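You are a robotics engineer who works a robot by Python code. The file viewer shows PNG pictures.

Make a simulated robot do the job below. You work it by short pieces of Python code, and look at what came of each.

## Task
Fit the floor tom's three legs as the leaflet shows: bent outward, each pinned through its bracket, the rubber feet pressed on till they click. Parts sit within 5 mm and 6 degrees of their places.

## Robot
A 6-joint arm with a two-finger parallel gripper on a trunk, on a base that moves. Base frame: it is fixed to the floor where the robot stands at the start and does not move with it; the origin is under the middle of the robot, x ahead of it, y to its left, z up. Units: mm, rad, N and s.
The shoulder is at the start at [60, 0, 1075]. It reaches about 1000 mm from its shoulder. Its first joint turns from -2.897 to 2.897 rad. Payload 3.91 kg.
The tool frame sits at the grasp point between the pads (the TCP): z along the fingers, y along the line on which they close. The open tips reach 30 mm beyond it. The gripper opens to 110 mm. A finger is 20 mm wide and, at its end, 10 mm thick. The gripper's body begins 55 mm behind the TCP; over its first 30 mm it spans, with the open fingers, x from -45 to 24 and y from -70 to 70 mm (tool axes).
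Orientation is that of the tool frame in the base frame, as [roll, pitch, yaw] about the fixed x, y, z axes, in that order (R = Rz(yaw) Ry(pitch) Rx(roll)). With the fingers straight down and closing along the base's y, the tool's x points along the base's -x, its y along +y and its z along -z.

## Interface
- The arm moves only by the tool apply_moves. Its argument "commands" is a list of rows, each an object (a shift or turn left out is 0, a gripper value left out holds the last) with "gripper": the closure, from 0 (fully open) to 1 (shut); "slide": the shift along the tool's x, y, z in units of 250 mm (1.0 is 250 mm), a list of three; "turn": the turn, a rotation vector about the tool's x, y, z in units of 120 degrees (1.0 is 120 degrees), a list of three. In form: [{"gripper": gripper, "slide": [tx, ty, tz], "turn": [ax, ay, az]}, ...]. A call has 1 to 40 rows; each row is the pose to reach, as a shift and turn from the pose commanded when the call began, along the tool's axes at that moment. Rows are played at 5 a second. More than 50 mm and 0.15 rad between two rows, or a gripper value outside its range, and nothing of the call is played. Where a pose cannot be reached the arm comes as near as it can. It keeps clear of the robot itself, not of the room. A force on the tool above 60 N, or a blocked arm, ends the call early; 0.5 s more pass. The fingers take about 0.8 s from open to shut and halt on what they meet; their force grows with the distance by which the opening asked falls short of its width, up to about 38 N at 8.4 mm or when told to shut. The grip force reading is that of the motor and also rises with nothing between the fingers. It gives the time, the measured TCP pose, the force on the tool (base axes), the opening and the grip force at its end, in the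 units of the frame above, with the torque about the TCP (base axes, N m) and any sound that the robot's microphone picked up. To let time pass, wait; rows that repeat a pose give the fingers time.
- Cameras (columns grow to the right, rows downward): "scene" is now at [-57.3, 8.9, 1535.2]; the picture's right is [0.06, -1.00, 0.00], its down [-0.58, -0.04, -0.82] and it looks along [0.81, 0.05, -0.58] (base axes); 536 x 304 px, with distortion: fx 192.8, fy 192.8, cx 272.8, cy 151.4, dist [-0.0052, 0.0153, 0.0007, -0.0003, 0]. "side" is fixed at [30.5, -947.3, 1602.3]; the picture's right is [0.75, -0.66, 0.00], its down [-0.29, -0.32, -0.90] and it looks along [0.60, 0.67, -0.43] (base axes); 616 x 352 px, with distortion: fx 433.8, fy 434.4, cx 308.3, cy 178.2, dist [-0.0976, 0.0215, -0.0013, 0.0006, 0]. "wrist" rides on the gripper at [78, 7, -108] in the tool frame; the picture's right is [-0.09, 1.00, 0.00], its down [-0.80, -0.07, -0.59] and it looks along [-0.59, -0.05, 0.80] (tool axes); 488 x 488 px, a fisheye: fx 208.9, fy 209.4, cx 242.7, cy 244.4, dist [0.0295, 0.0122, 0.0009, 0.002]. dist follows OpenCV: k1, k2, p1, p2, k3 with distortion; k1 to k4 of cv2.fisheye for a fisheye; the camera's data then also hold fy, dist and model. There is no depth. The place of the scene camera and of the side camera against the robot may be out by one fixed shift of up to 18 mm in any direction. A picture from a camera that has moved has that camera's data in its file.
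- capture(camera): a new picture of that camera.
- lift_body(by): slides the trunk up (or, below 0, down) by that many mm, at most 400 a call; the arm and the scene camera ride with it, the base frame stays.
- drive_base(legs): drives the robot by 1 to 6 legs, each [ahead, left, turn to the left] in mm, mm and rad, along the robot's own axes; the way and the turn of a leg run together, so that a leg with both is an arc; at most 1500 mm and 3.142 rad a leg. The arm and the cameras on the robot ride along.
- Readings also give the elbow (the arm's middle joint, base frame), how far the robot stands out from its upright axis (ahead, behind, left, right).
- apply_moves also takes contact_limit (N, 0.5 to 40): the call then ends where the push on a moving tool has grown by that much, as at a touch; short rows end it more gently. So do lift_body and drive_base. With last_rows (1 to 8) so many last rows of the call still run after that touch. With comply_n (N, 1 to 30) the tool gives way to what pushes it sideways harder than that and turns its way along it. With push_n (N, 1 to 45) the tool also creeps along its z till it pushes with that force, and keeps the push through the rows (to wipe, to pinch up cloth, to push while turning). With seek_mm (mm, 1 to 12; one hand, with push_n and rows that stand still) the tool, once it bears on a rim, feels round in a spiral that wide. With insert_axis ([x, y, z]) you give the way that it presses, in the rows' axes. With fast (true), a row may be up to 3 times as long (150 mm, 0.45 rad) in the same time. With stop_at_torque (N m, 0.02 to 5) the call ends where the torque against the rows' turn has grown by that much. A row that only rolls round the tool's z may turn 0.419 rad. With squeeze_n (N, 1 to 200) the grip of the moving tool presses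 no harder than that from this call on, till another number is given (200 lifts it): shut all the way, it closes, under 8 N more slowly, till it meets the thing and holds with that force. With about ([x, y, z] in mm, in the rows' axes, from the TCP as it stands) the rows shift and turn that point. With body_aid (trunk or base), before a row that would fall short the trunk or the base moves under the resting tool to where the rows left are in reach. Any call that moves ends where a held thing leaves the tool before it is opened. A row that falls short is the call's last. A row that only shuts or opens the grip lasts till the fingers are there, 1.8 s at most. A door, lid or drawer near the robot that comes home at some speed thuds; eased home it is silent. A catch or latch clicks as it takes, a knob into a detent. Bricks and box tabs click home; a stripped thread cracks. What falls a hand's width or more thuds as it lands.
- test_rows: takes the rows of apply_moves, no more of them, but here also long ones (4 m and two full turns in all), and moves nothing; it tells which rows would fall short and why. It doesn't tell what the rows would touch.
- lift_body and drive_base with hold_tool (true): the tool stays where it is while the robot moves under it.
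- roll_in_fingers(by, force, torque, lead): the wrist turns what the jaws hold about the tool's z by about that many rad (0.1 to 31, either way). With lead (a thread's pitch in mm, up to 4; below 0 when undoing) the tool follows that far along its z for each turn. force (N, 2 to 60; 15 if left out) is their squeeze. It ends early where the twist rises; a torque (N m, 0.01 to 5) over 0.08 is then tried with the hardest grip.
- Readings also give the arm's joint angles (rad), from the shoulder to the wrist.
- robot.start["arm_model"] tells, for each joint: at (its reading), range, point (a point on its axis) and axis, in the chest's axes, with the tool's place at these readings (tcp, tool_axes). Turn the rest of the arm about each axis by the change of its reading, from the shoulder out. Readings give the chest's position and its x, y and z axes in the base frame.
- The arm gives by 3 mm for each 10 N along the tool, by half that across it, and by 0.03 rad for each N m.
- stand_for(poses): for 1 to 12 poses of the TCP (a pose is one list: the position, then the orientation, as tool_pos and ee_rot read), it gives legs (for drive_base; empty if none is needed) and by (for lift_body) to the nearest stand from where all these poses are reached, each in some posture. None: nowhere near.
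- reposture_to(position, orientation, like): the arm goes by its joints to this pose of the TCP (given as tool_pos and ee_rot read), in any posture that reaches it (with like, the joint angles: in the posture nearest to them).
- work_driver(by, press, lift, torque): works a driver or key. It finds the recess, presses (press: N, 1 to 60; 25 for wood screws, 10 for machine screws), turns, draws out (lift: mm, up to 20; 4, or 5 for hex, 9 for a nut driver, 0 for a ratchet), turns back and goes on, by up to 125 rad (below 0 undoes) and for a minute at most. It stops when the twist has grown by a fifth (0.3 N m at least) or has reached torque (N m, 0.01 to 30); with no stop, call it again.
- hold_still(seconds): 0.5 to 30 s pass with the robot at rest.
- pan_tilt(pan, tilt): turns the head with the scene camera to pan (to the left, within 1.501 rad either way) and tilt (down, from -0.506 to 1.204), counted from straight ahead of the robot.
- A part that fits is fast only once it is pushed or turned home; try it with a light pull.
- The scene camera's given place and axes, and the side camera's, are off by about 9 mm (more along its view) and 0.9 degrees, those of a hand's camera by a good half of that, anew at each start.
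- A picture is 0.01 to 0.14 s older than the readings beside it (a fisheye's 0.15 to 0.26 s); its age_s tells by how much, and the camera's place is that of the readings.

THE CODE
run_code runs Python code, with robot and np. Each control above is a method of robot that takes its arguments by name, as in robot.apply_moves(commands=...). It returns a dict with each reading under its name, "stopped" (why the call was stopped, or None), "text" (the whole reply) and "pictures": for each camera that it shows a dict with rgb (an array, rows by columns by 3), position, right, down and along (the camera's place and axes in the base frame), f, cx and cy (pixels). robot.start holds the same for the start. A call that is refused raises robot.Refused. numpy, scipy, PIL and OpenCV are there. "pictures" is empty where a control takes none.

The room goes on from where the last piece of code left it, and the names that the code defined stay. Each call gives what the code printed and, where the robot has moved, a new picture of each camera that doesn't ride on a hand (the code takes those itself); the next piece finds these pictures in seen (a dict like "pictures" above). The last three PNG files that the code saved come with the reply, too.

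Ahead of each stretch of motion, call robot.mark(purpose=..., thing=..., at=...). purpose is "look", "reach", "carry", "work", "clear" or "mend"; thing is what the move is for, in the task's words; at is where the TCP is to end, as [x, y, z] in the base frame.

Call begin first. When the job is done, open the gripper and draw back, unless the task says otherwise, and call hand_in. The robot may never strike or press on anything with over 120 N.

Request:
begin()

```text
The code runs in /workdir/runs/start0.
t: 0.0
tool_pos: [250.6, 406.9, 1199.4]
ee_rot: [-3.139, -0.001, 3.141]
wrist_force: [0.0, -0.3, 0.2]
ft_torque: [-0.02, -0.01, -0.03]
grip_width: 109.9
gripper_force: 0.0
joint angles: [-1.274, 0.33, 0.0, 1.363, 0.0, 1.449, 1.274]
elbow: [85.2, 85.4, 1499.2]
trunk travel left (down, up): [-490.0, 50.0]
robot x, y, heading: [0.2, -0.4, -0.0]
stands out: [297.0, 280.0, 476.0, 280.0]
chest position: [-0.4, 1.4, 1075.4]
chest axes: [[1.0, 0.0, 0.0001], [0.0, 1.0, -0.0012], [-0.0001, 0.0012, 1.0]]
head pan, tilt: [0.063, 0.616]
at 0 s; pictures: scene, side
```

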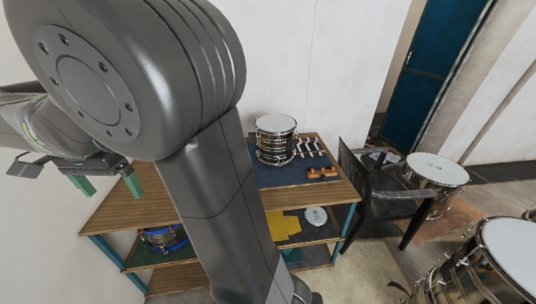

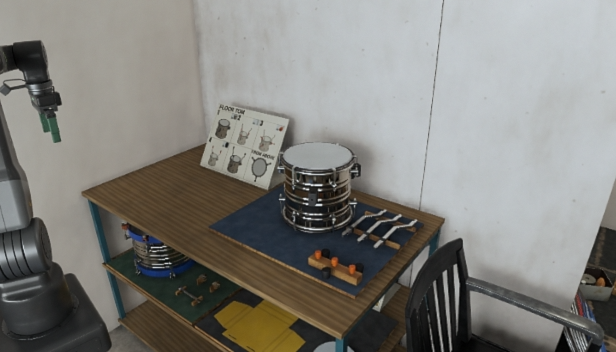

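```python
from PIL import Image
import cv2
print(robot.start.keys())
for k,v in robot.start.items():
    if k not in('pictures',): print(k, v)
P=robot.start['pictures']
for k,v in P.items():
    print(k,{a:(b if a!='rgb' else b.shape) for a,b in v.items()})
def save(img,name,box=None,s=4):
    if box is not None: img=img[box[1]:box[3],box[0]:box[2]]
    Image.fromarray(img).resize((int(img.shape[1]*s),int(img.shape[0]*s)),Image.LANCZOS).save(name)
save(P['side']['rgb'],'a.png',(190,90,310,200),8)
save(P['side']['rgb'],'b.png',(260,130,440,300),6)
save(P['scene']['rgb'],'c.png',(230,100,370,210),8)
```

```text
dict_keys(['stopped', 'text', 't', 'tool_pos', 'ee_rot', 'wrist_force', 'ft_torque', 'grip_width', 'gripper_force', 'joint angles', 'elbow', 'trunk travel left (down, up)', 'robot x, y, heading', 'stands out', 'chest position', 'chest axes', 'head pan, tilt', 'pictures', 'arm_model'])
stopped None
text t: 0.0
tool_pos: [250.6, 406.9, 1199.4]
ee_rot: [-3.139, -0.001, 3.141]
wrist_force: [0.0, -0.3, 0.2]
ft_torque: [-0.02, -0.01, -0.03]
grip_width: 109.9
gripper_force: 0.0
joint angles: [-1.274, 0.33, 0.0, 1.363, 0.0, 1.449, 1.274]
elbow: [85.2, 85.4, 1499.2]
trunk travel left (down, up): [-490.0, 50.0]
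robot x, y, heading: [0.2, -0.4, -0.0]
stands out: [297.0, 280.0, 476.0, 280.0]
chest position: [-0.4, 1.4, 1075.4]
chest axes: [[1.0, 0.0, 0.0001], [0.0, 1.0, -0.0012], [-0.0001, 0.0012, 1.0]]
head pan, tilt: [0.063, 0.616]
t 0.0
tool_pos [250.6, 406.9, 1199.4]
ee_rot [-3.139, -0.001, 3.141]
wrist_force [0.0, -0.3, 0.2]
ft_torque [-0.02, -0.01, -0.03]
grip_width 109.9
gripper_force 0.0
joint angles [-1.274, 0.33, 0.0, 1.363, 0.0, 1.449, 1.274]
elbow [85.2, 85.4, 1499.2]
trunk travel left (down, up) [-490.0, 50.0]
robot x, y, heading [0.2, -0.4, -0.0]
stands out [297.0, 280.0, 476.0, 280.0]
chest position [-0.4, 1.4, 1075.4]
chest axes [[1.0, 0.0, 0.0001], [0.0, 1.0, -0.0012], [-0.0001, 0.0012, 1.0]]
head pan, tilt [0.063, 0.616]
arm_model {'at': [-1.27444, 0.32969, 0.0, 1.36328, 0.0, 1.44862, 1.27426], 'range': [[-2.86234, 2.86234], [-1.46608, 2.05949], [0.0, 0.0], [0.03491, 2.6529], [-2.86234, 2.86234], [-2.00713, 2.00713], [-3.00197, 3.00197]], 'point': [[60.0, -1.1, -179.9], [60.1, -1.3, 0.1], [72.3, 38.5, 122.2], [86.9, 86.1, 423.3], [118.5, 189.7, 359.7], [251.8, 403.1, 330.1], [251.8, 403.2, 260.1]], 'axis': [[-0.0001, 0.0012, -1.0], [-0.9564, 0.2921, 0.0004], [0.0, 0.0, 0.0], [-0.9564, 0.2921, 0.0004], [0.2899, 0.9494, -0.1207], [-0.9564, 0.2921, 0.0004], [0.0, 0.0012, -1.0]], 'slides': [False, False, False, False, False, False, False], 'tcp': [251.8, 403.3, 125.1], 'tool_axes': [[-1.0, -0.0001, 0.0], [-0.0001, 1.0, 0.0012], [0.0, 0.0012, -1.0]]}
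scene {'position': array([ -57.3,    8.9, 1535.2]), 'right': array([ 0.0625, -0.998 ,  0.0012]), 'down': array([-0.5772, -0.0371, -0.8157]), 'along': array([ 0.8142,  0.0503, -0.5784]), 'f': 192.8, 'cx': 272.8, 'cy': 151.4, 'fy': 192.8, 'dist': array([-0.0052,  0.0153,  0.0007, -0.0003,  0.    ]), 'model': 'radial', 'age_s': 0.03, 'rgb': (304, 536, 3)}
wrist {'position': array([ 173.4,  413.6, 1306.6]), 'right': array([ 8.710e-02,  9.962e-01, -9.000e-04]), 'down': array([ 0.8018, -0.0696,  0.5936]), 'along': array([ 0.5912, -0.0524, -0.8048]), 'f': 208.9, 'cx': 242.7, 'cy': 244.4, 'fy': 209.4, 'dist': array([0.0295, 0.0122, 0.0009, 0.002 ]), 'model': 'fisheye', 'age_s': 0.155, 'rgb': (488, 488, 3)}
side {'position': array([  30.5, -947.3, 1602.3]), 'right': array([ 0.7479, -0.6638,  0.    ]), 'down': array([-0.2884, -0.3249, -0.9007]), 'along': array([ 0.5979,  0.6736, -0.4344]), 'f': 433.8, 'cx': 308.3, 'cy': 178.2, 'fy': 434.4, 'dist': array([-0.0976,  0.0215, -0.0013,  0.0006,  0.    ]), 'model': 'radial', 'age_s': 0.111, 'rgb': (352, 616, 3)}
at 0 s; pictures: a.png, b.png, c.png
```

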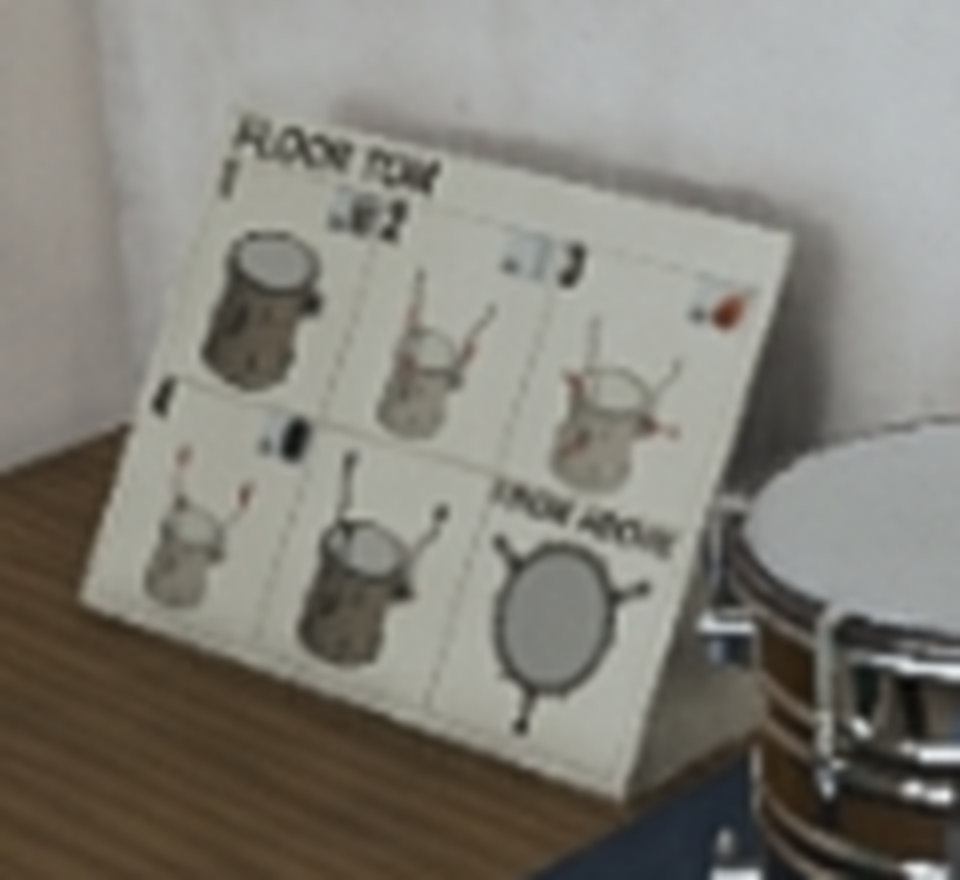

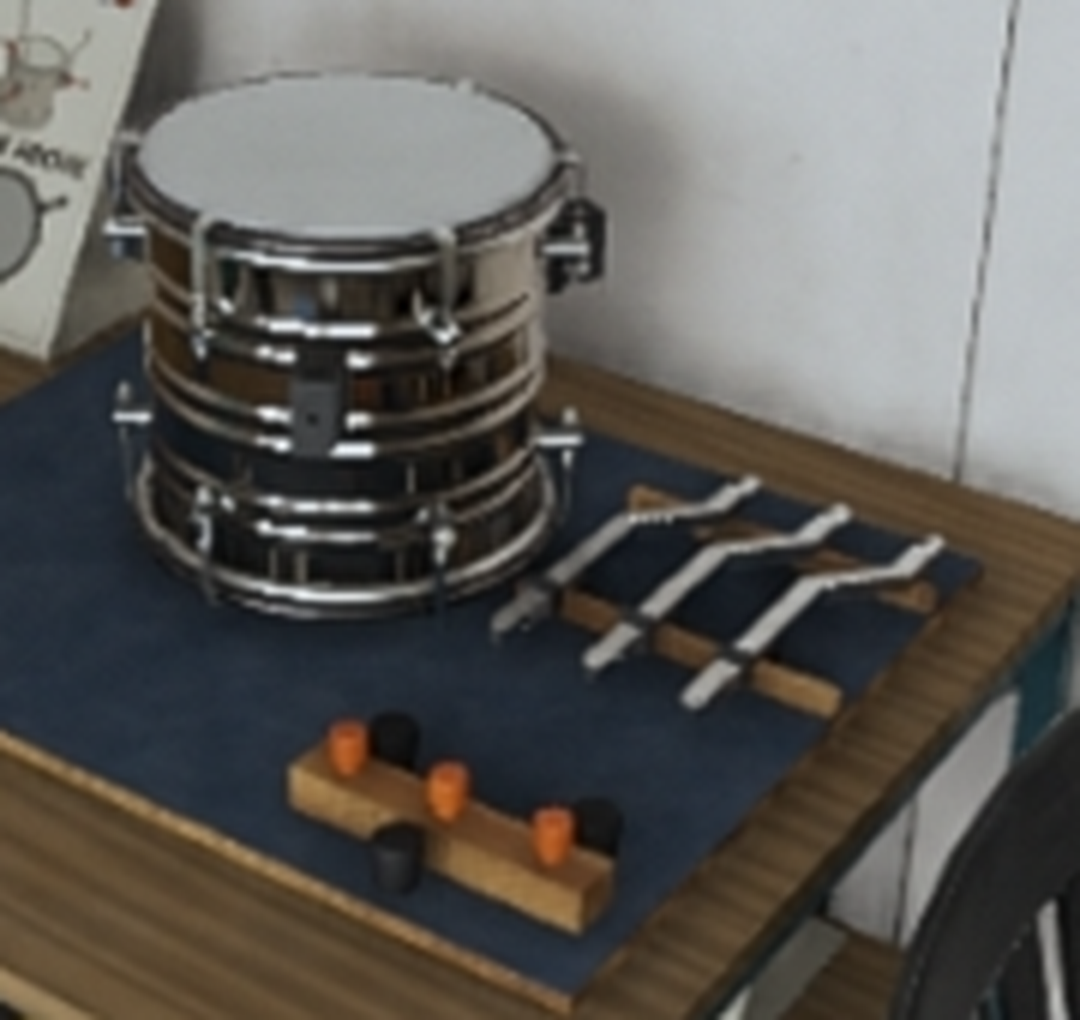

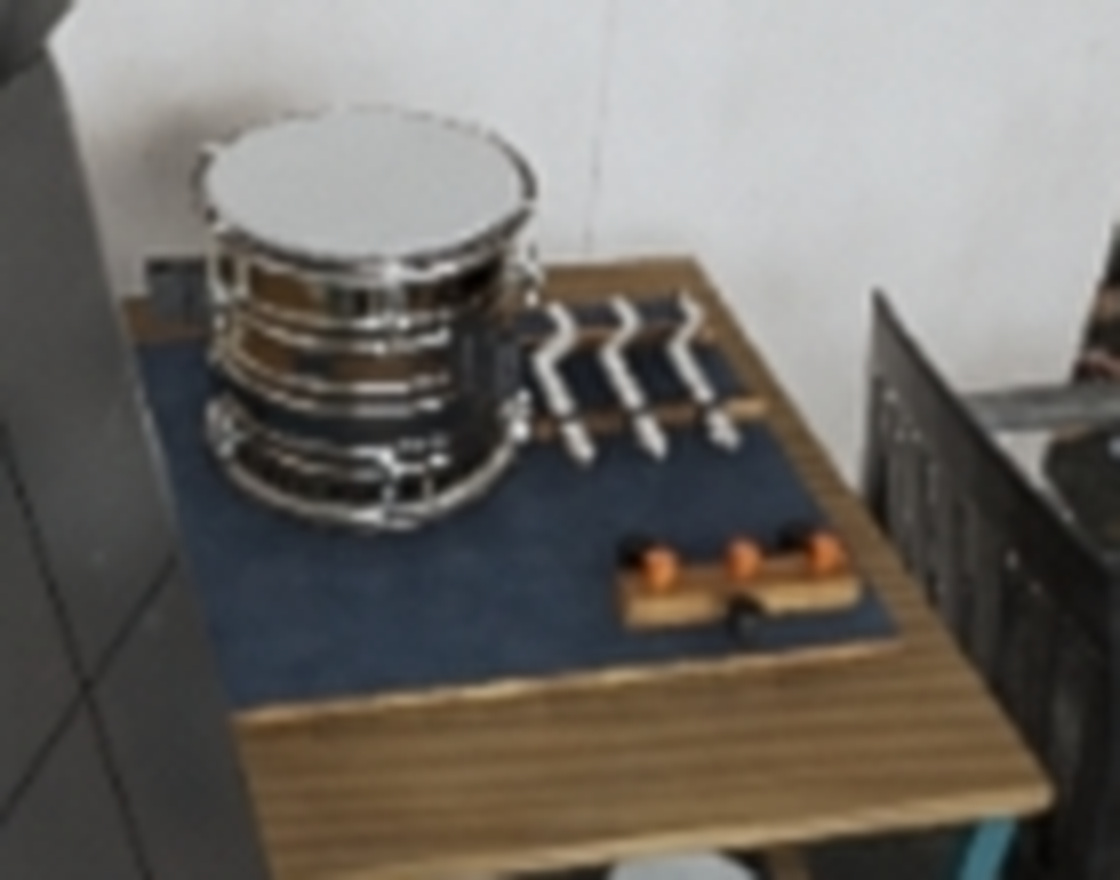

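```python
from scipy.spatial.transform import Rotation as Rot
from scipy.optimize import least_squares
np.set_printoptions(precision=3,suppress=True,linewidth=160)
def Kof(c): return np.array([[c['f'],0,c['cx']],[0,c.get('fy',c['f']),c['cy']],[0,0,1.]])
def Rc(c):
    M=np.array([c['right'],c['down'],c['along']],float).T
    u,s,vt=np.linalg.svd(M); return u@vt
def ray(c,uv):
    p=np.array(uv,float).reshape(-1,1,2)
    if c['model']=='fisheye': n=cv2.fisheye.undistortPoints(p,Kof(c),np.array(c['dist'],float))
    else: n=cv2.undistortPoints(p,Kof(c),np.array(c['dist'],float))
    n=n.reshape(-1,2); d=np.c_[n,np.ones(len(n))]@Rc(c).T
    d/=np.linalg.norm(d,axis=1)[:,None]
    return d[0] if np.ndim(uv)==1 else d
def proj(c,X):
    X2=np.array(X,float).reshape(-1,3); q=(X2-c['position'])@Rc(c)
    if c['model']=='fisheye':
        r=np.hypot(q[:,0],q[:,1]); th=np.arctan2(r,q[:,2]); k=c['dist']
        td=th*(1+k[0]*th**2+k[1]*th**4+k[2]*th**6+k[3]*th**8)
        s=td/np.maximum(r,1e-9); uv=np.c_[c['f']*q[:,0]*s+c['cx'],c['fy']*q[:,1]*s+c['cy']]
    else:
        uv=cv2.projectPoints(q.reshape(-1,1,3),np.zeros(3),np.zeros(3),Kof(c),np.array(c['dist'],float))[0].reshape(-1,2)
    return uv[0] if np.ndim(X)==1 else uv
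def tri(obs):
    A=np.zeros((3,3));b=np.zeros(3)
    for c,uv in obs:
        d=ray(c,uv);M=np.eye(3)-np.outer(d,d);A+=M;b+=M@c['position']
    X=np.linalg.solve(A,b)
    return X,[float(np.round(np.linalg.norm(np.cross(X-c['position'],ray(c,uv))),1)) for c,uv in obs]
def onz(c,uv,z):
    d=ray(c,uv); return c['position']+d*((z-c['position'][2])/d[...,2])[...,None] if d.ndim>1 else c['position']+d*(z-c['position'][2])/d[2]
S=P['side'];C=P['scene']
sb=lambda x,y:(260+x/6-.5,130+y/6-.5)
sc=lambda x,y:(230+x/8-.5,100+y/8-.5)
for n,a,b in [('pin1',(348,735),(658,558)),('pin2',(447,775),(743,550)),('pin3',(553,820),(823,543)),('matcorner',(572,1000),(898,638)),('drumtop',(345,155),(368,185)),('leg1end',(497,628),(585,458)),('leg3end',(690,700),(730,442)),('leg3tip',(937,542),(685,297)),('leg1tip',(752,484),(555,307)),('foot',(397,838),(745,610))]:
    print(n,*tri([(S,sb(*a)),(C,sc(*b))]))
print('tablecorner',tri([(S,(444,219)),(C,sc(692,260))]),tri([(S,(341,336)),(C,sc(1050,790))]),tri([(S,(82,192)),(C,(78,232))]))
save(P['wrist']['rgb'],'a.png',None,2)
save(S['rgb'],'b.png',None,2.5)
save(C['rgb'],'c.png',None,2.5)
```

```text
pin1 [ 769.864 -157.023  834.306] [1.4, 1.4]
pin2 [ 780.702 -216.658  836.334] [0.8, 0.8]
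pin3 [ 794.856 -274.721  834.296] [0.5, 0.5]
matcorner [ 755.197 -328.669  781.991] [2.0, 2.0]
drumtop [ 959.597   56.437 1024.815] [4.3, 4.3]
leg1end [ 916.76  -117.634  812.453] [1.4, 1.4]
leg3end [ 944.467 -233.725  812.256] [0.7, 0.7]
leg3tip [1174.947 -225.174  810.007] [2.8, 2.8]
leg1tip [1151.035 -105.766  808.136] [2.0, 2.0]
foot [ 746.755 -216.347  813.23 ] [0.8, 0.8]
tablecorner (array([1320.686, -254.419,  767.353]), [2.9, 2.9]) (array([ 630.87 , -398.891,  769.743]), [3.6, 3.6]) (array([362.444, 849.855, 785.054]), [2.2, 2.2])
at 0 s; pictures: a.png, b.png, c.png
```

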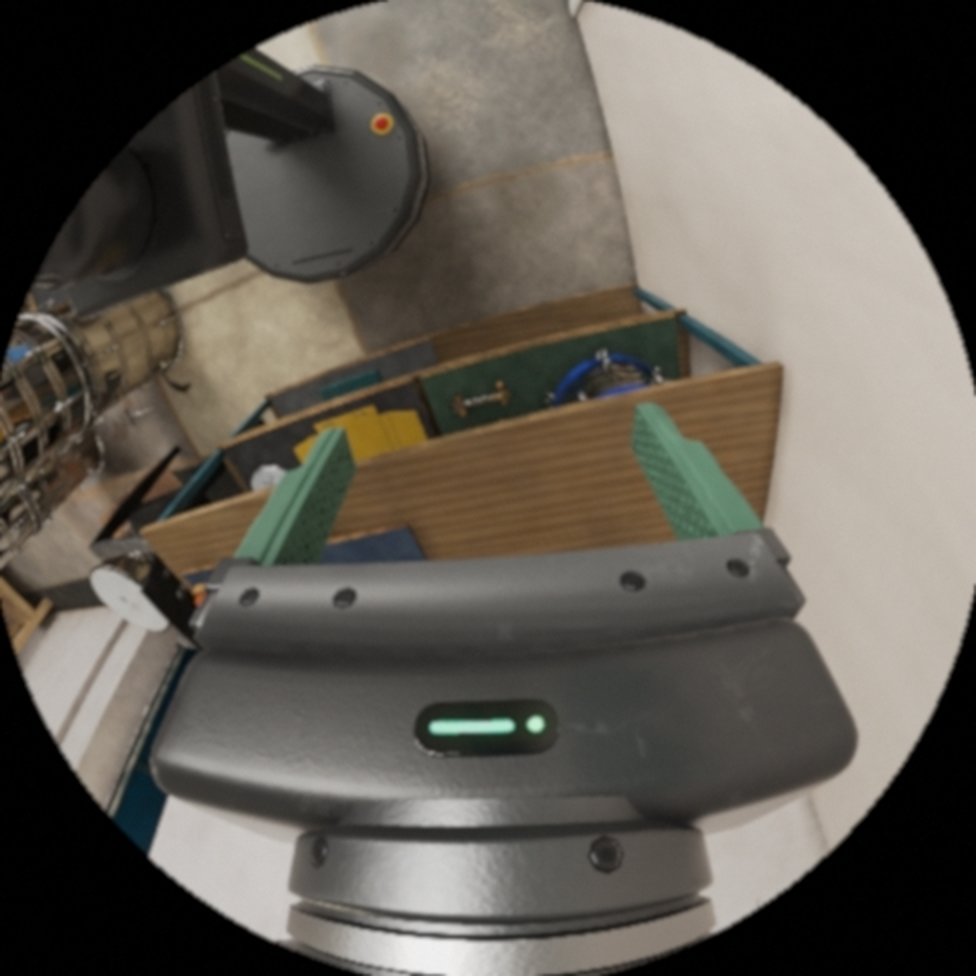

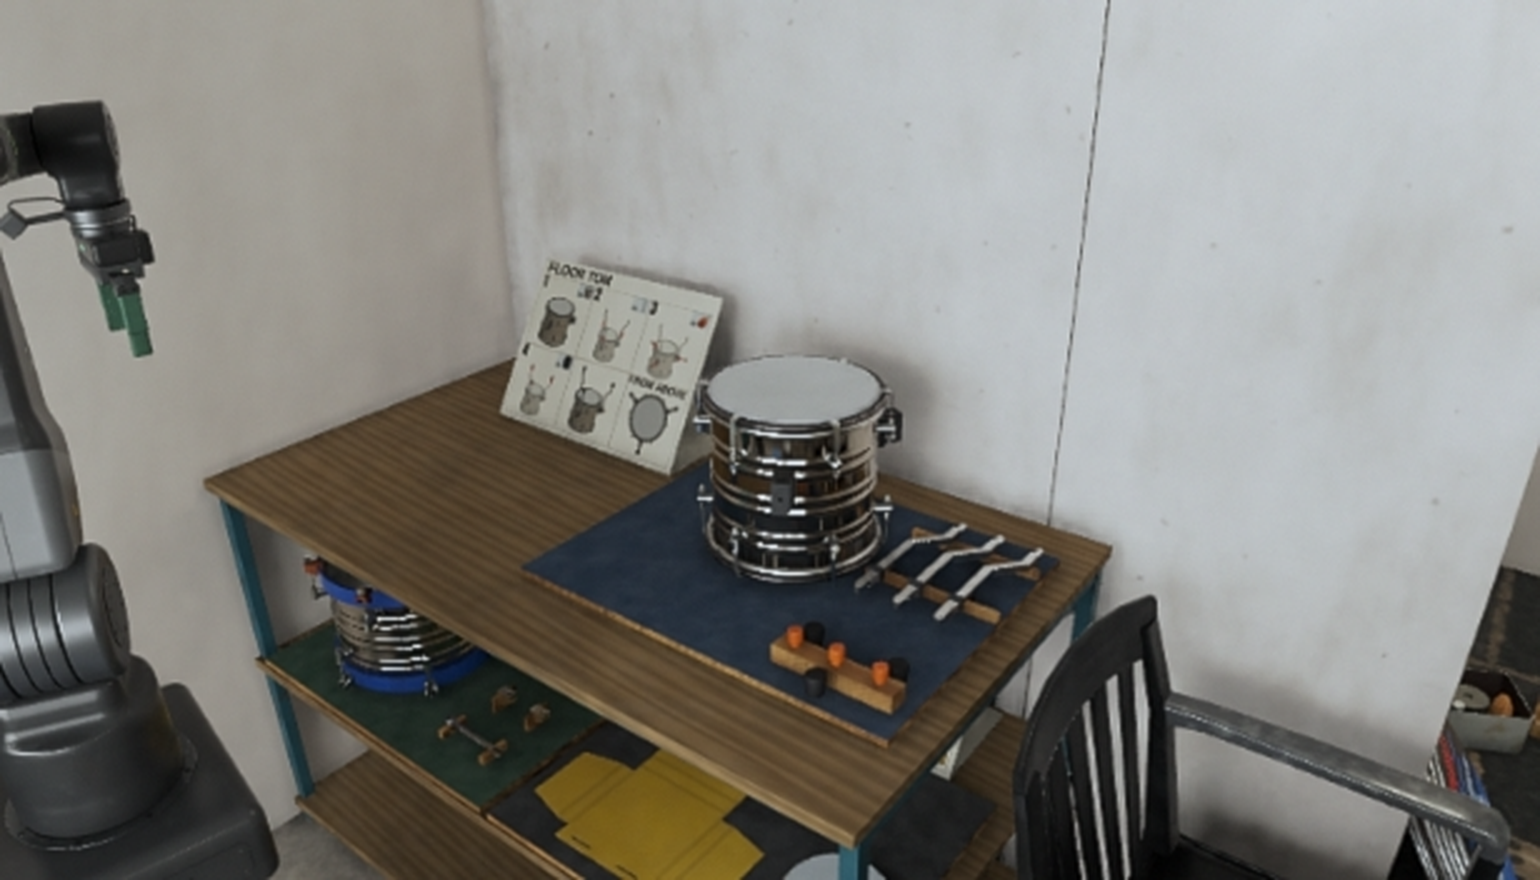

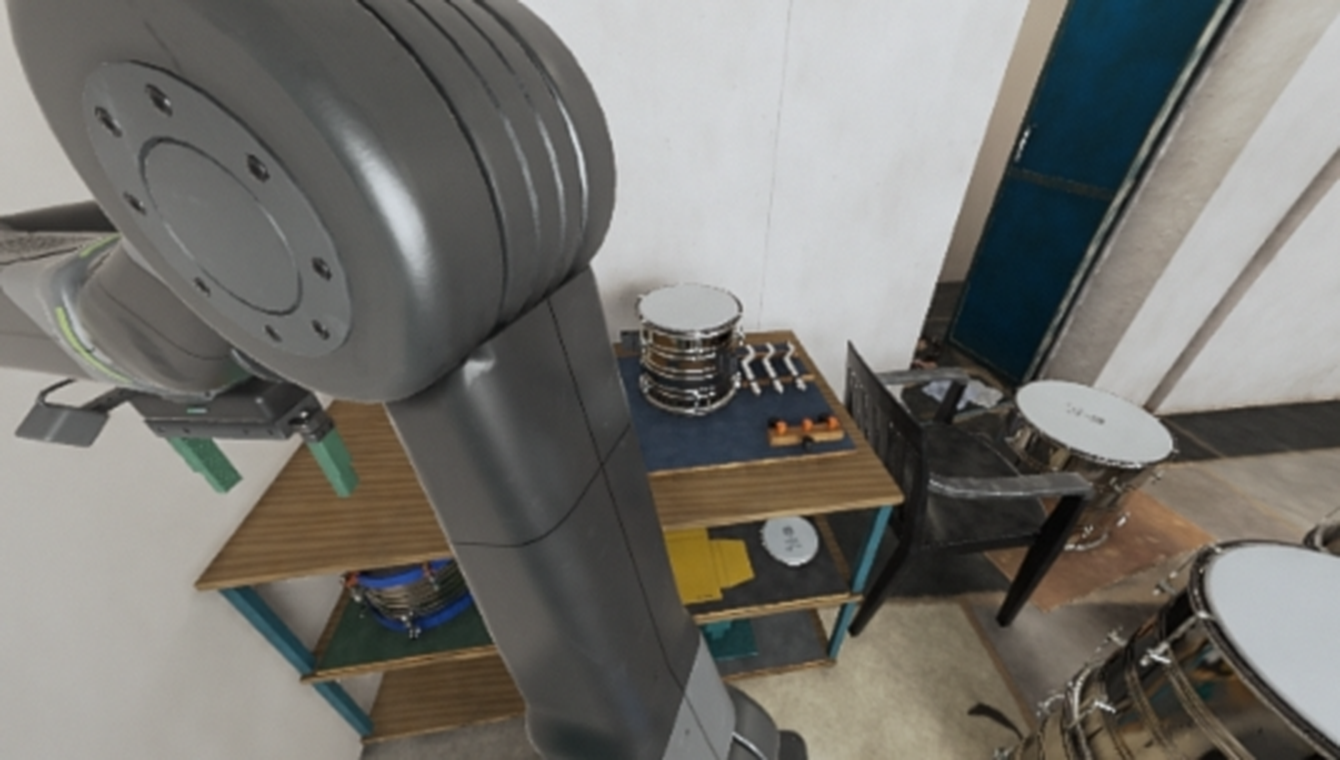

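```python
AM=robot.start['arm_model']
IDX=[0,1,3,4,5,6]
q0=np.array(AM['at'])[IDX]; QR=np.array(AM['range'])[IDX]
PT=np.array(AM['point'])[IDX]; AX=np.array(AM['axis'])[IDX]; AX/=np.linalg.norm(AX,axis=1)[:,None]
TCP0=np.array(AM['tcp']); R0=np.array(AM['tool_axes']).T
def rodr(a,t):
    K=np.array([[0,-a[2],a[1]],[a[2],0,-a[0]],[-a[1],a[0],0]]);return np.eye(3)+np.sin(t)*K+(1-np.cos(t))*K@K
def fk(q,chest):
    cp,cR=chest
    R=np.eye(3);t=np.zeros(3);pts=[]
    for i in range(6):
        pts.append(R@PT[i]+t)
        Ri=rodr(AX[i],q[i]-q0[i]); t=R@(PT[i]-Ri@PT[i])+t; R=R@Ri
    return cR@(R@TCP0+t)+cp, cR@R@R0, np.array(pts)@cR.T+cp
def ik(p,R,chest,qi):
    def f(q):
        a,b,_=fk(q,chest); return np.r_[a-p,200*Rot.from_matrix(b@R.T).as_rotvec()]
    r=least_squares(f,np.clip(qi,QR[:,0]+1e-4,QR[:,1]-1e-4),bounds=(QR[:,0],QR[:,1]),max_nfev=60)
    return r.x,np.linalg.norm(r.fun)
def chest_of(r): return (np.array(r['chest position']),np.array(r['chest axes']).T)
def Rz(a): return rodr([0,0,1],a)
ch0=chest_of(robot.start)
for e in [0.035,0.5,1,1.5,2,2.3,2.5,2.65]:
    q=q0.copy();q[2]=e;_,_,pts=fk(q,ch0);print(e,np.linalg.norm(pts[4]-pts[1]))
def avg(cam,n=8):
    L=[robot.capture(camera=cam)['pictures'][cam] for i in range(n)]
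    c=dict(L[-1]); A=np.array([l['rgb'] for l in L],float); c['rgb']=np.round(A.mean(0)).astype(np.uint8); c['sd']=A.std(0).mean(); c['fl']=A.mean(0)
    return c
S=avg('side');C=avg('scene');W0=avg('wrist');print(S['sd'],C['sd'],W0['sd'])
r=robot.capture(camera='side');print(r['text'])
s25=lambda x,y:(x/2.5-.5,y/2.5-.5)
print('leaflet',onz(S,s25(500,412),772),onz(S,s25(670,474),772))
print('table legs',onz(C,s25(833,665),0),onz(C,s25(368,738),60),onz(C,s25(852,635),0),onz(C,s25(1002,625),0))
w2=lambda x,y:(x/2-.5,y/2-.5)
print('corner L',tri([(S,(82,192)),(C,(78,233)),(W0,w2(783,364))]))
print('corner R',tri([(S,(341,336)),(C,sc(1050,790)),(W0,w2(140,528))]))
print('other drum',onz(W0,w2(182,325),0),onz(W0,w2(160,292),0),onz(W0,w2(168,368),0))
save(S['rgb'],'a.png',(190,90,310,200),8)
save(S['rgb'],'b.png',(300,180,430,295),9)
save(C['rgb'],'c.png',(230,100,370,210),8)
```

```text
0.035 790.8936716670105
0.5 743.8107064824766
1 649.5127457209586
1.5 516.2097913479325
2 353.71955567500953
2.3 248.70361107233498
2.5 180.02878874766472
2.65 133.80880158451848
0.6910683100763887 0.691337502082606 4.729044495033411
taken
leaflet [887.117 796.596 772.   ] [975.56  375.137 772.   ]
table legs [ 656.257 -398.717    0.   ] [380.231 845.88   60.   ] [ 750.072 -475.604    0.   ] [ 815.38 -961.33    0.  ]
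corner L (array([359.387, 838.825, 789.465]), [1.1, 3.3, 3.4])
corner R (array([ 621.378, -400.3  ,  771.211]), [4.1, 10.6, 13.3])
other drum [ 307.246 -697.502    0.   ] [ 166.138 -749.875    0.   ] [ 449.722 -839.544    0.   ]
at 0 s; pictures: a.png, b.png, c.png
```

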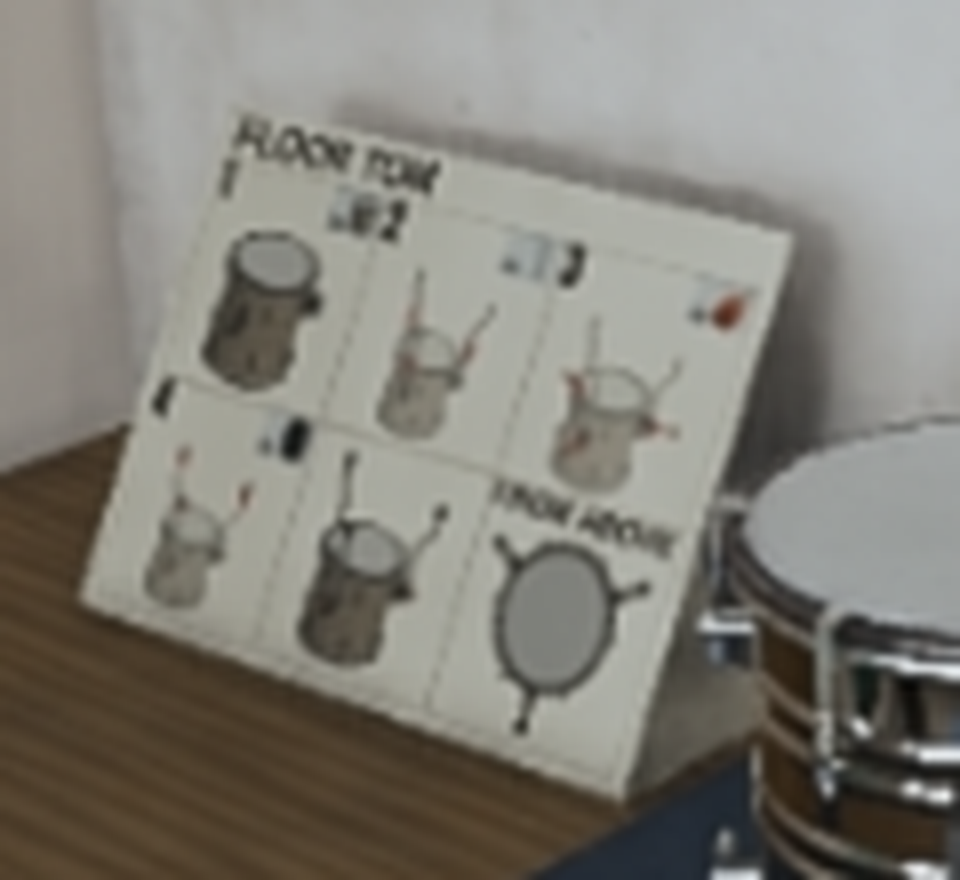

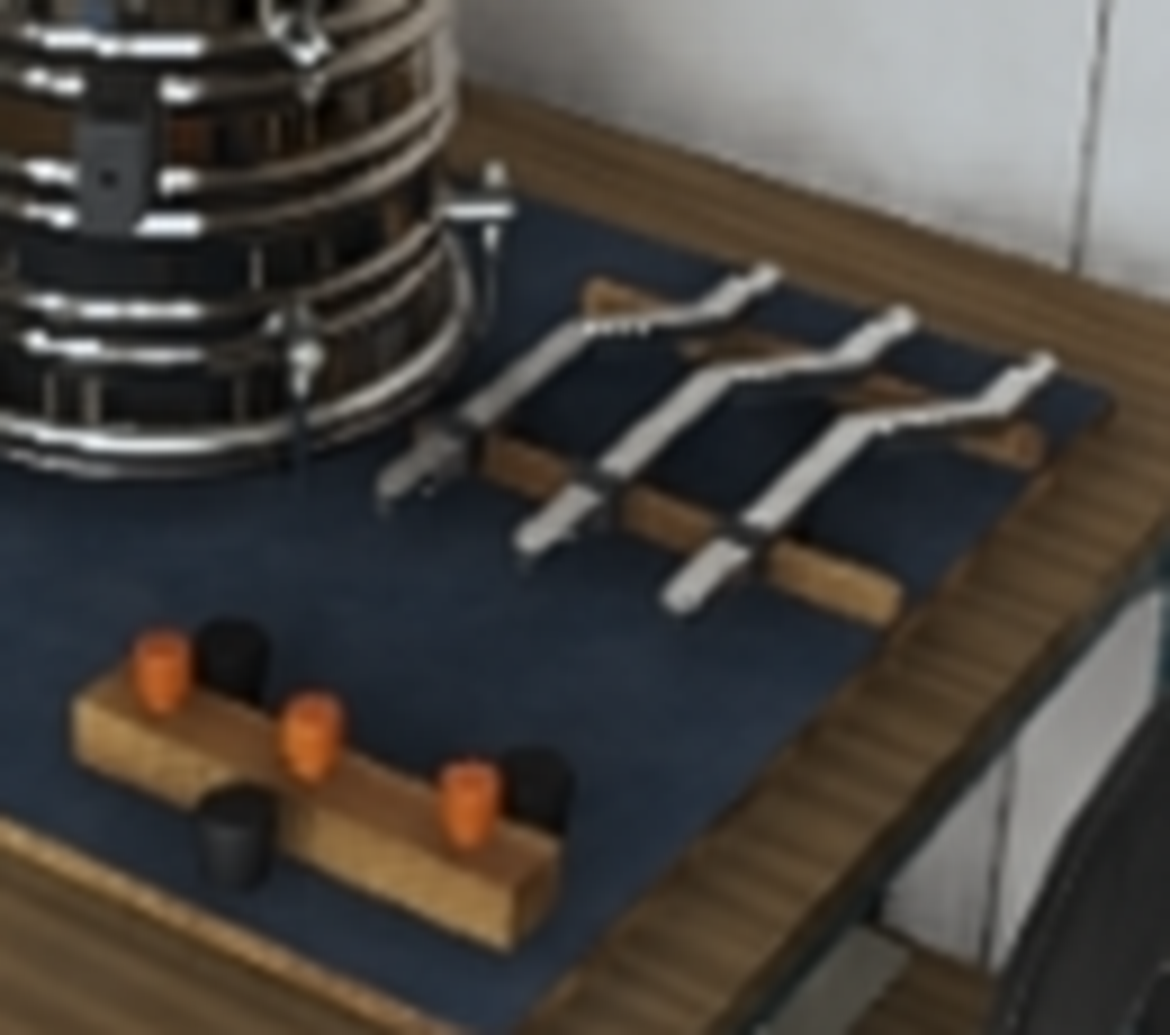

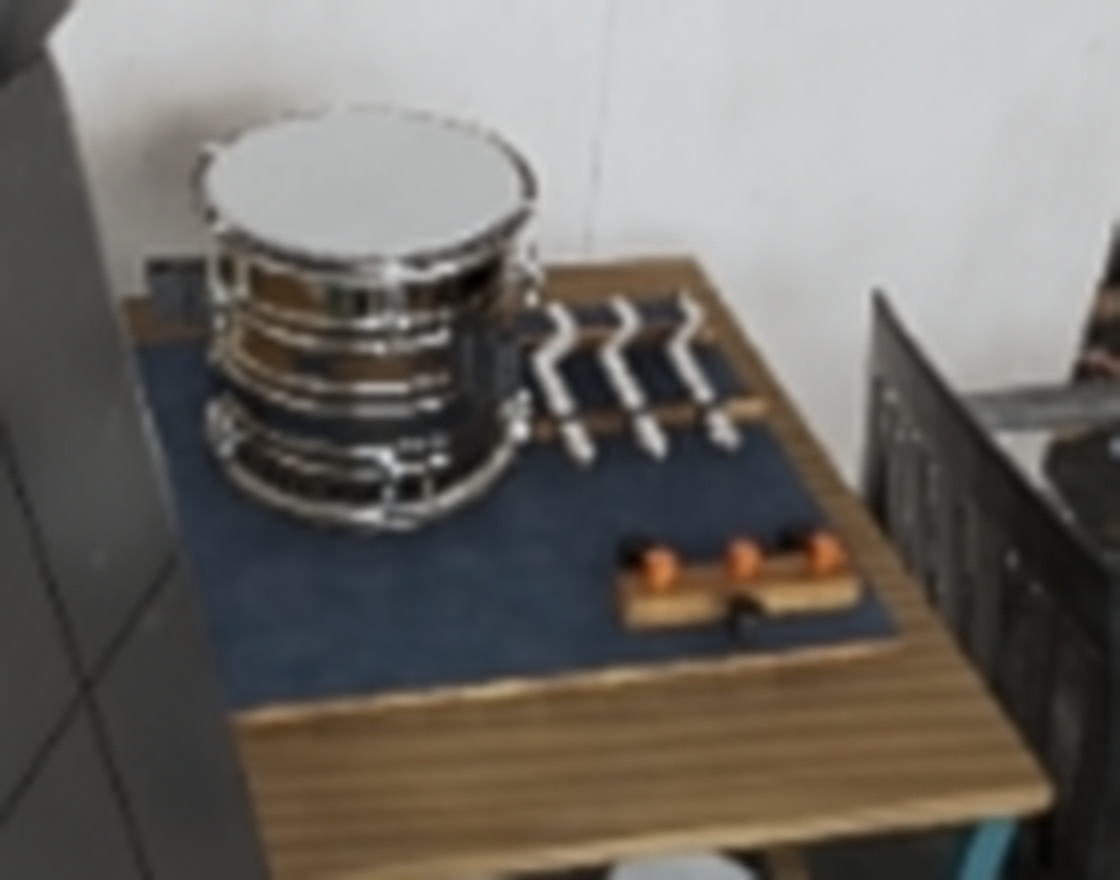

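```python
print('A hole',tri([(S,sb(312,418)),(C,sc(492,372))]))
for zz in (1015,1025):
  for c,f,pp in [(S,sb,[(137,155),(200,207),(330,236),(450,224),(553,162),(500,103),(350,76),(200,101)]),(C,sc,[(208,190),(260,238),(370,260),(470,243),(522,190),(470,128),(360,107),(260,127)])]:
    X=np.array([onz(c,f(*p),zz) for p in pp])[:,:2]
    r=least_squares(lambda v:np.linalg.norm(X-v[:2],axis=1)-v[2],[960,50,120]);print(zz,r.x,r.fun.std())
for zz in (950,960,970):
    print(zz,'C top outer',onz(C,sc(147,262),zz),'B top outer',onz(S,sb(605,212),zz),'A top outer',onz(S,sb(313,380),zz))
save(S['rgb'],'a.png',(270,135,370,240),10)
save(W0['rgb'],'b.png',(0,0,400,300),3)
```

```text
A hole (array([850.887, -37.402, 934.509]), [2.1, 2.1])
1015 [989.975  85.475 120.073] 1.7889570312131087
1015 [982.45   58.924 121.115] 3.0713373976103773
1025 [973.638  67.89  118.028] 1.7584963291662616
1025 [962.463  57.963 118.786] 3.012295925145641
950 C top outer [958.366 224.188 950.   ] B top outer [1147.782   21.326  950.   ] A top outer [864.155 -24.47  950.   ]
960 C top outer [941.01  220.509 960.   ] B top outer [1130.654    6.477  960.   ] A top outer [851.375 -38.617 960.   ]
970 C top outer [923.654 216.83  970.   ] B top outer [1113.525   -8.372  970.   ] A top outer [838.595 -52.765 970.   ]
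at 0 s; pictures: a.png, b.png
```

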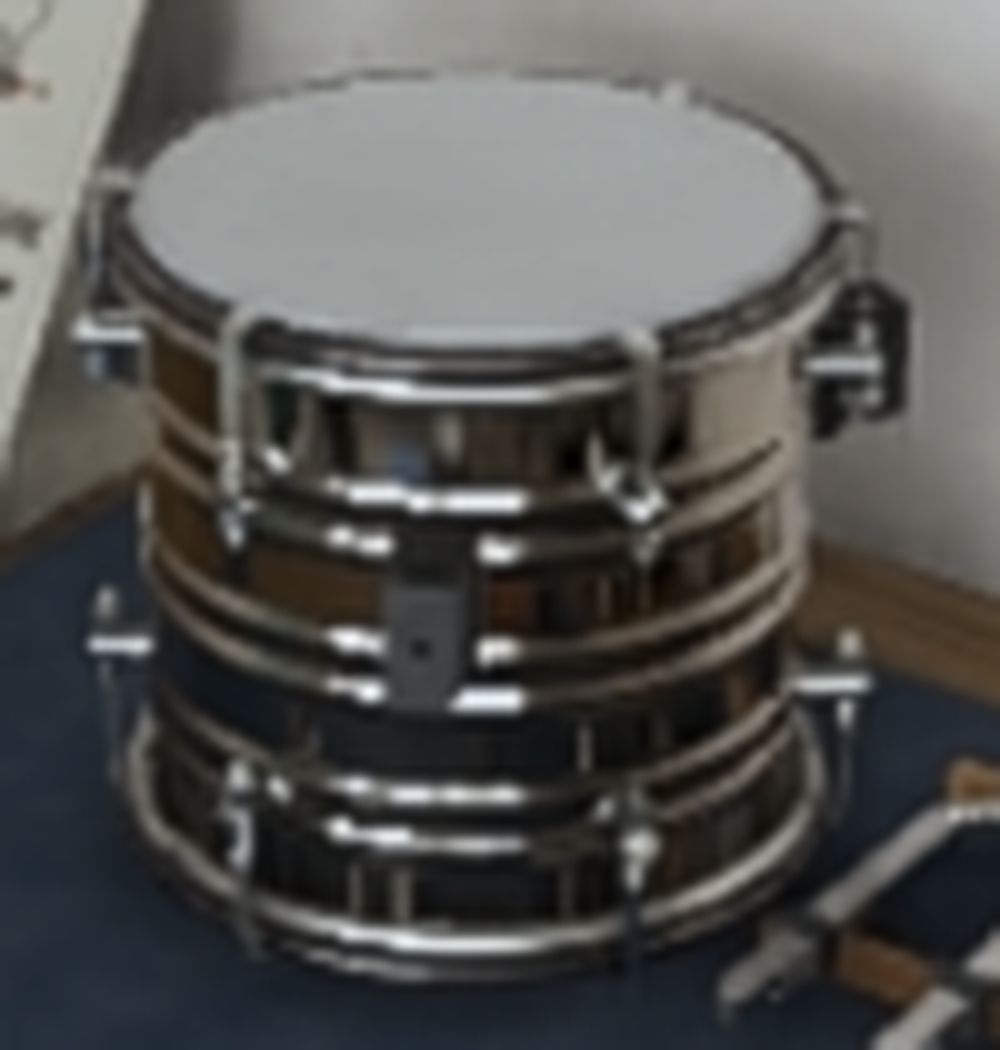

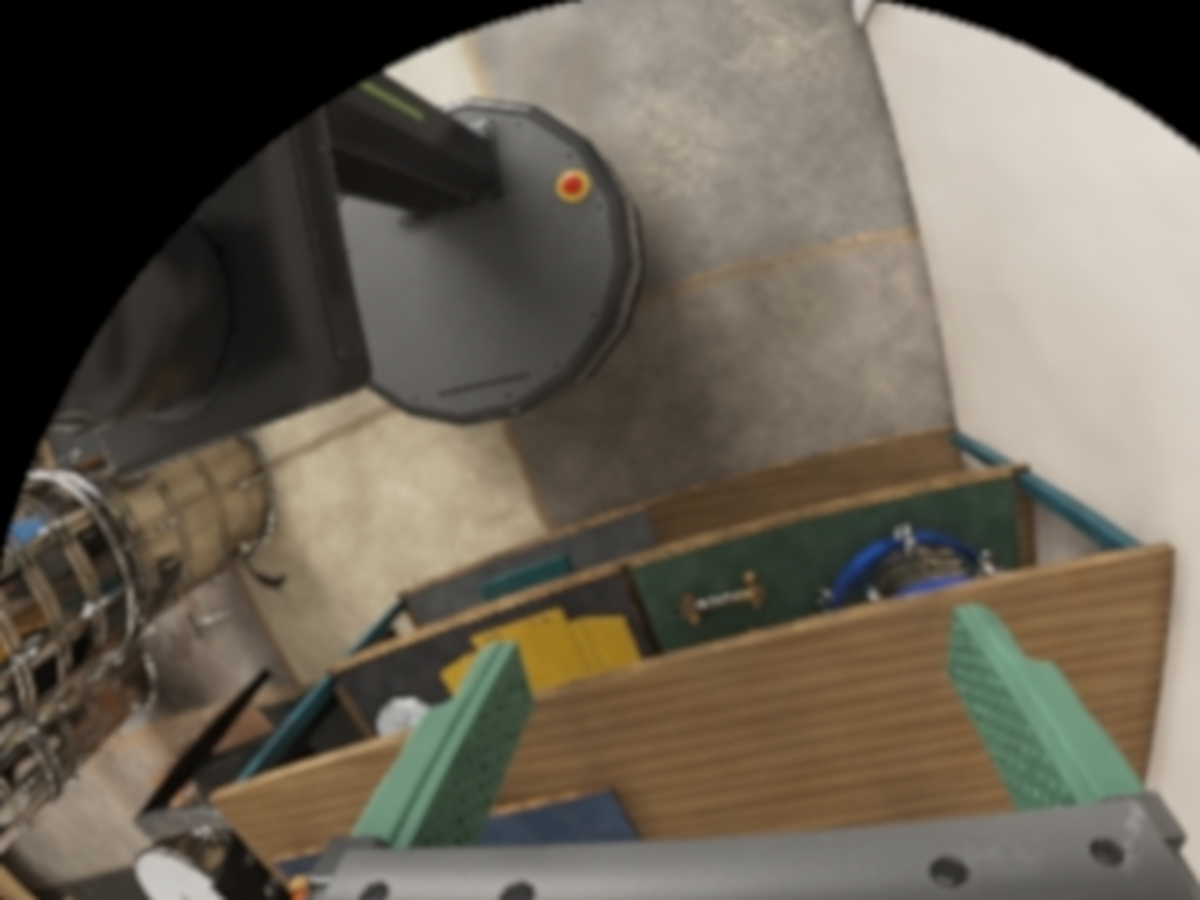

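```python
TH=np.radians(12.0);U=np.array([np.cos(TH),np.sin(TH),0]);V=np.array([-np.sin(TH),np.cos(TH),0]);Z=np.array([0,0,1.])
uvz=lambda X:np.array([X@U,X@V,X[2]])
X,e=tri([(S,s25(257,660)),(C,s25(300,680)),(W0,(1027/3,466/3))]);print('mid shelf',uvz(X),e)
X,e=tri([(S,s25(296,802)),(C,s25(362,741)),(W0,(950/3,428/3))]);print('low shelf',uvz(X),e)
X,e=tri([(C,s25(836,662)),(W0,(400/3,597/3))]);print('low shelf R',uvz(X),e)
X,e=tri([(C,s25(863,597)),(W0,(330/3,667/3))]);print('mid shelf R',uvz(X),e)
for zz in (700,900,1000,1100): print('stack',uvz(onz(C,s25(1190,590),zz)))
def hd(a): a=np.radians(a);return np.array([np.cos(a),np.sin(a),0])
def unit(v): return np.array(v,float)/np.linalg.norm(v)
def Rzx(z,x):
    z=unit(z);x=unit(x-z*(z@x));return np.c_[x,np.cross(z,x),z]
cs=lambda a:np.cos(np.radians(a));sn=lambda a:np.sin(np.radians(a))
DC=np.array([968,62,0.])
def poses(al=20):
    L={}
    for i,v in enumerate((-308,-368,-427)):
        L['rack%d'%i]=(U*1010+V*v+Z*818,Rzx(-cs(al)*Z-sn(al)*U,-U))
    for n,a in (('A',-140),('B',-20)):
        L['leg'+n]=(DC+143*hd(a)+Z*1055,Rzx(cs(al)*hd(a+90)-sn(al)*Z,-Z))
        L['legup'+n]=(DC+143*hd(a)+Z*1125,Rzx(cs(al)*hd(a+90)-sn(al)*Z,-Z))
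    for n,a in (('A',-140),('C',100)):
        L['reg'+n]=(DC+155*hd(a)+Z*1055,Rzx(-cs(25)*hd(a)-sn(25)*Z,-Z))
    for g in (75,85):
        L['pinB%d'%g]=(DC+210*hd(-20)+Z*935-15*hd(160-g),Rzx(hd(160-g),hd(-20)))
        L['pinpick%d'%g]=(U*720-V*315+Z*825,Rzx(sn(g)*hd(-50)-cs(g)*Z,Z))
    L['footB']=(DC+183*hd(-20)+Z*1190,Rzx(sn(35)*hd(12)-cs(35)*Z,-U))
    return L
def ikall(p,R,ch,n=10):
    out=[];rng=np.random.default_rng(0)
    d=ch[1].T@(p-ch[0]);j1=-np.arctan2(d[1],d[0]-60)
    for k in range(n):
        qi=np.r_[j1,0.8,1.0,rng.uniform(-2.5,2.5),rng.uniform(-1.8,1.8),rng.uniform(-2.8,2.8)]
        q,e=ik(p,R,ch,qi)
        if e<0.5 and not any(np.abs(q-o).max()<0.05 for o in out): out.append(q)
    return out
for v in (-200,-300):
    ch=(U*235+V*v+Z*1100,Rz(TH));print('v',v)
    for n,(p,R) in poses().items(): print('  ',n,[np.round(q,2) for q in ikall(p,R,ch)])
```

```text
mid shelf [535.552 746.484 420.358] [3.3, 5.3, 7.5]
low shelf [533.907 738.546  84.597] [6.0, 9.0, 10.6]
low shelf R [ 535.822 -512.429   68.802] [2.2, 2.2]
mid shelf R [ 538.681 -523.075  385.745] [8.1, 8.1]
stack [ 316.125 -977.453  700.   ]
stack [ 227.446 -738.451  900.   ]
stack [ 183.107 -618.95  1000.   ]
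stack [ 138.767 -499.449 1100.   ]
v -200
   rack0 []
   rack1 []
   rack2 []
   legA [array([-0.33,  0.78,  1.47,  1.75, -1.23, -0.95]), array([-0.36,  0.83,  1.79, -1.5 ,  1.21,  2.58])]
   legupA [array([-0.32,  0.65,  1.44,  1.8 , -1.26, -1.12]), array([-0.37,  0.69,  1.76, -1.43,  1.23,  2.4 ])]
   legB [array([ 0.23,  1.18,  0.61,  1.27,  1.19, -1.67]), array([ 0.27,  1.23,  0.87, -1.75, -1.16,  1.14])]
   legupB [array([ 0.22,  1.09,  0.58,  1.23,  1.22, -1.55]), array([ 0.28,  1.14,  0.83, -1.8 , -1.19,  1.26])]
   regA [array([ 0.31,  0.62,  1.76,  1.82,  0.73, -2.31]), array([ 0.15,  0.66,  2.05, -0.84, -0.81,  0.35])]
   regC []
   pinB75 []
   pinpick75 [array([-0.1 ,  1.38,  2.  , -2.01,  1.41,  0.22])]
   pinB85 []
   pinpick85 [array([-0.13,  1.47,  1.95, -1.94,  1.58,  0.26])]
   footB [array([-0.04,  1.01,  0.47, -0.03,  1.06,  0.05])]
v -300
   rack0 [array([-0.07,  1.66,  0.05,  0.02,  1.78,  0.08])]
   rack1 []
   rack2 []
   legA [array([-0.5 ,  0.85,  1.33,  1.86, -1.38, -0.99]), array([-0.57,  0.88,  1.64, -1.3 ,  1.33,  2.51])]
   legupA [array([-0.49,  0.72,  1.31,  1.89, -1.42, -1.13]), array([-0.57,  0.76,  1.61, -1.27,  1.38,  2.36])]
   legB [array([ 0.09,  1.14,  0.69,  1.31,  1.05, -1.68]), array([ 0.12,  1.18,  0.97, -1.65, -1.02,  1.09])]
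   legupB [array([ 0.08,  1.05,  0.67,  1.25,  1.08, -1.55]), array([ 0.13,  1.09,  0.94, -1.73, -1.04,  1.23])]
   regA [array([ 0.09,  0.61,  1.81,  2.1 ,  0.61, -2.46]), array([-0.16,  0.65,  2.04, -0.46, -0.71,  0.22])]
   regC []
   pinB75 []
   pinpick75 [array([-0.45,  1.32,  1.6 ,  1.59, -1.31,  2.92]), array([-0.43,  1.37,  1.93, -1.67,  1.32,  0.16])]
   pinB85 [array([ 0.18,  1.71,  0.36, -1.43, -1.32, -0.51]), array([0.2 , 1.62, 0.17, 1.63, 1.31, 2.91])]
   pinpick85 [array([-0.47,  1.41,  1.55,  1.57, -1.48,  2.96]), array([-0.46,  1.46,  1.87, -1.61,  1.49,  0.19])]
   footB [array([-0.18,  1.02,  0.46, -0.12,  1.06,  0.21])]
at 0 s; pictures: none, as the robot has not moved
```

```python
tgt=U*228+V*(-280)
al=Rz(-TH/2)@tgt
tp=tgt+Rz(TH)@np.array(robot.start['tool_pos'])
robot.mark(purpose='reach',thing='floor tom legs on their rack',at=[float(x) for x in tp])
r=robot.drive_base(legs=[[float(al[0]),float(al[1]),float(TH)]])
print(r['text']);last=r
print(uvz(np.r_[r['robot x, y, heading'][:2],0]))
W=avg('wrist');save(W['rgb'],'a.png',None,2)
```

```text
t: 2.4
tool_pos: [438.5, 232.7, 1199.2]
ee_rot: [-3.141, 0.0, -2.928]
wrist_force: [-1.2, -0.1, 0.4]
ft_torque: [0.03, 0.0, 0.0]
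grip_width: 109.9
gripper_force: 0.0
joint angles: [-1.276, 0.33, 0.0, 1.363, 0.0, 1.449, 1.274]
elbow: [343.3, -115.8, 1498.9]
trunk travel left (down, up): [-490.0, 50.0]
robot x, y, heading: [281.0, -217.0, 0.214]
stands out: [296.0, 280.0, 477.0, 280.0]
chest position: [279.3, -215.7, 1074.3]
chest axes: [[0.9773, 0.2119, 0.0004], [-0.2119, 0.9773, -0.0015], [-0.0007, 0.0014, 1.0]]
head pan, tilt: [0.063, 0.616]
[ 229.743 -270.681    0.   ]
at 2 s; pictures: scene, side, a.png
```

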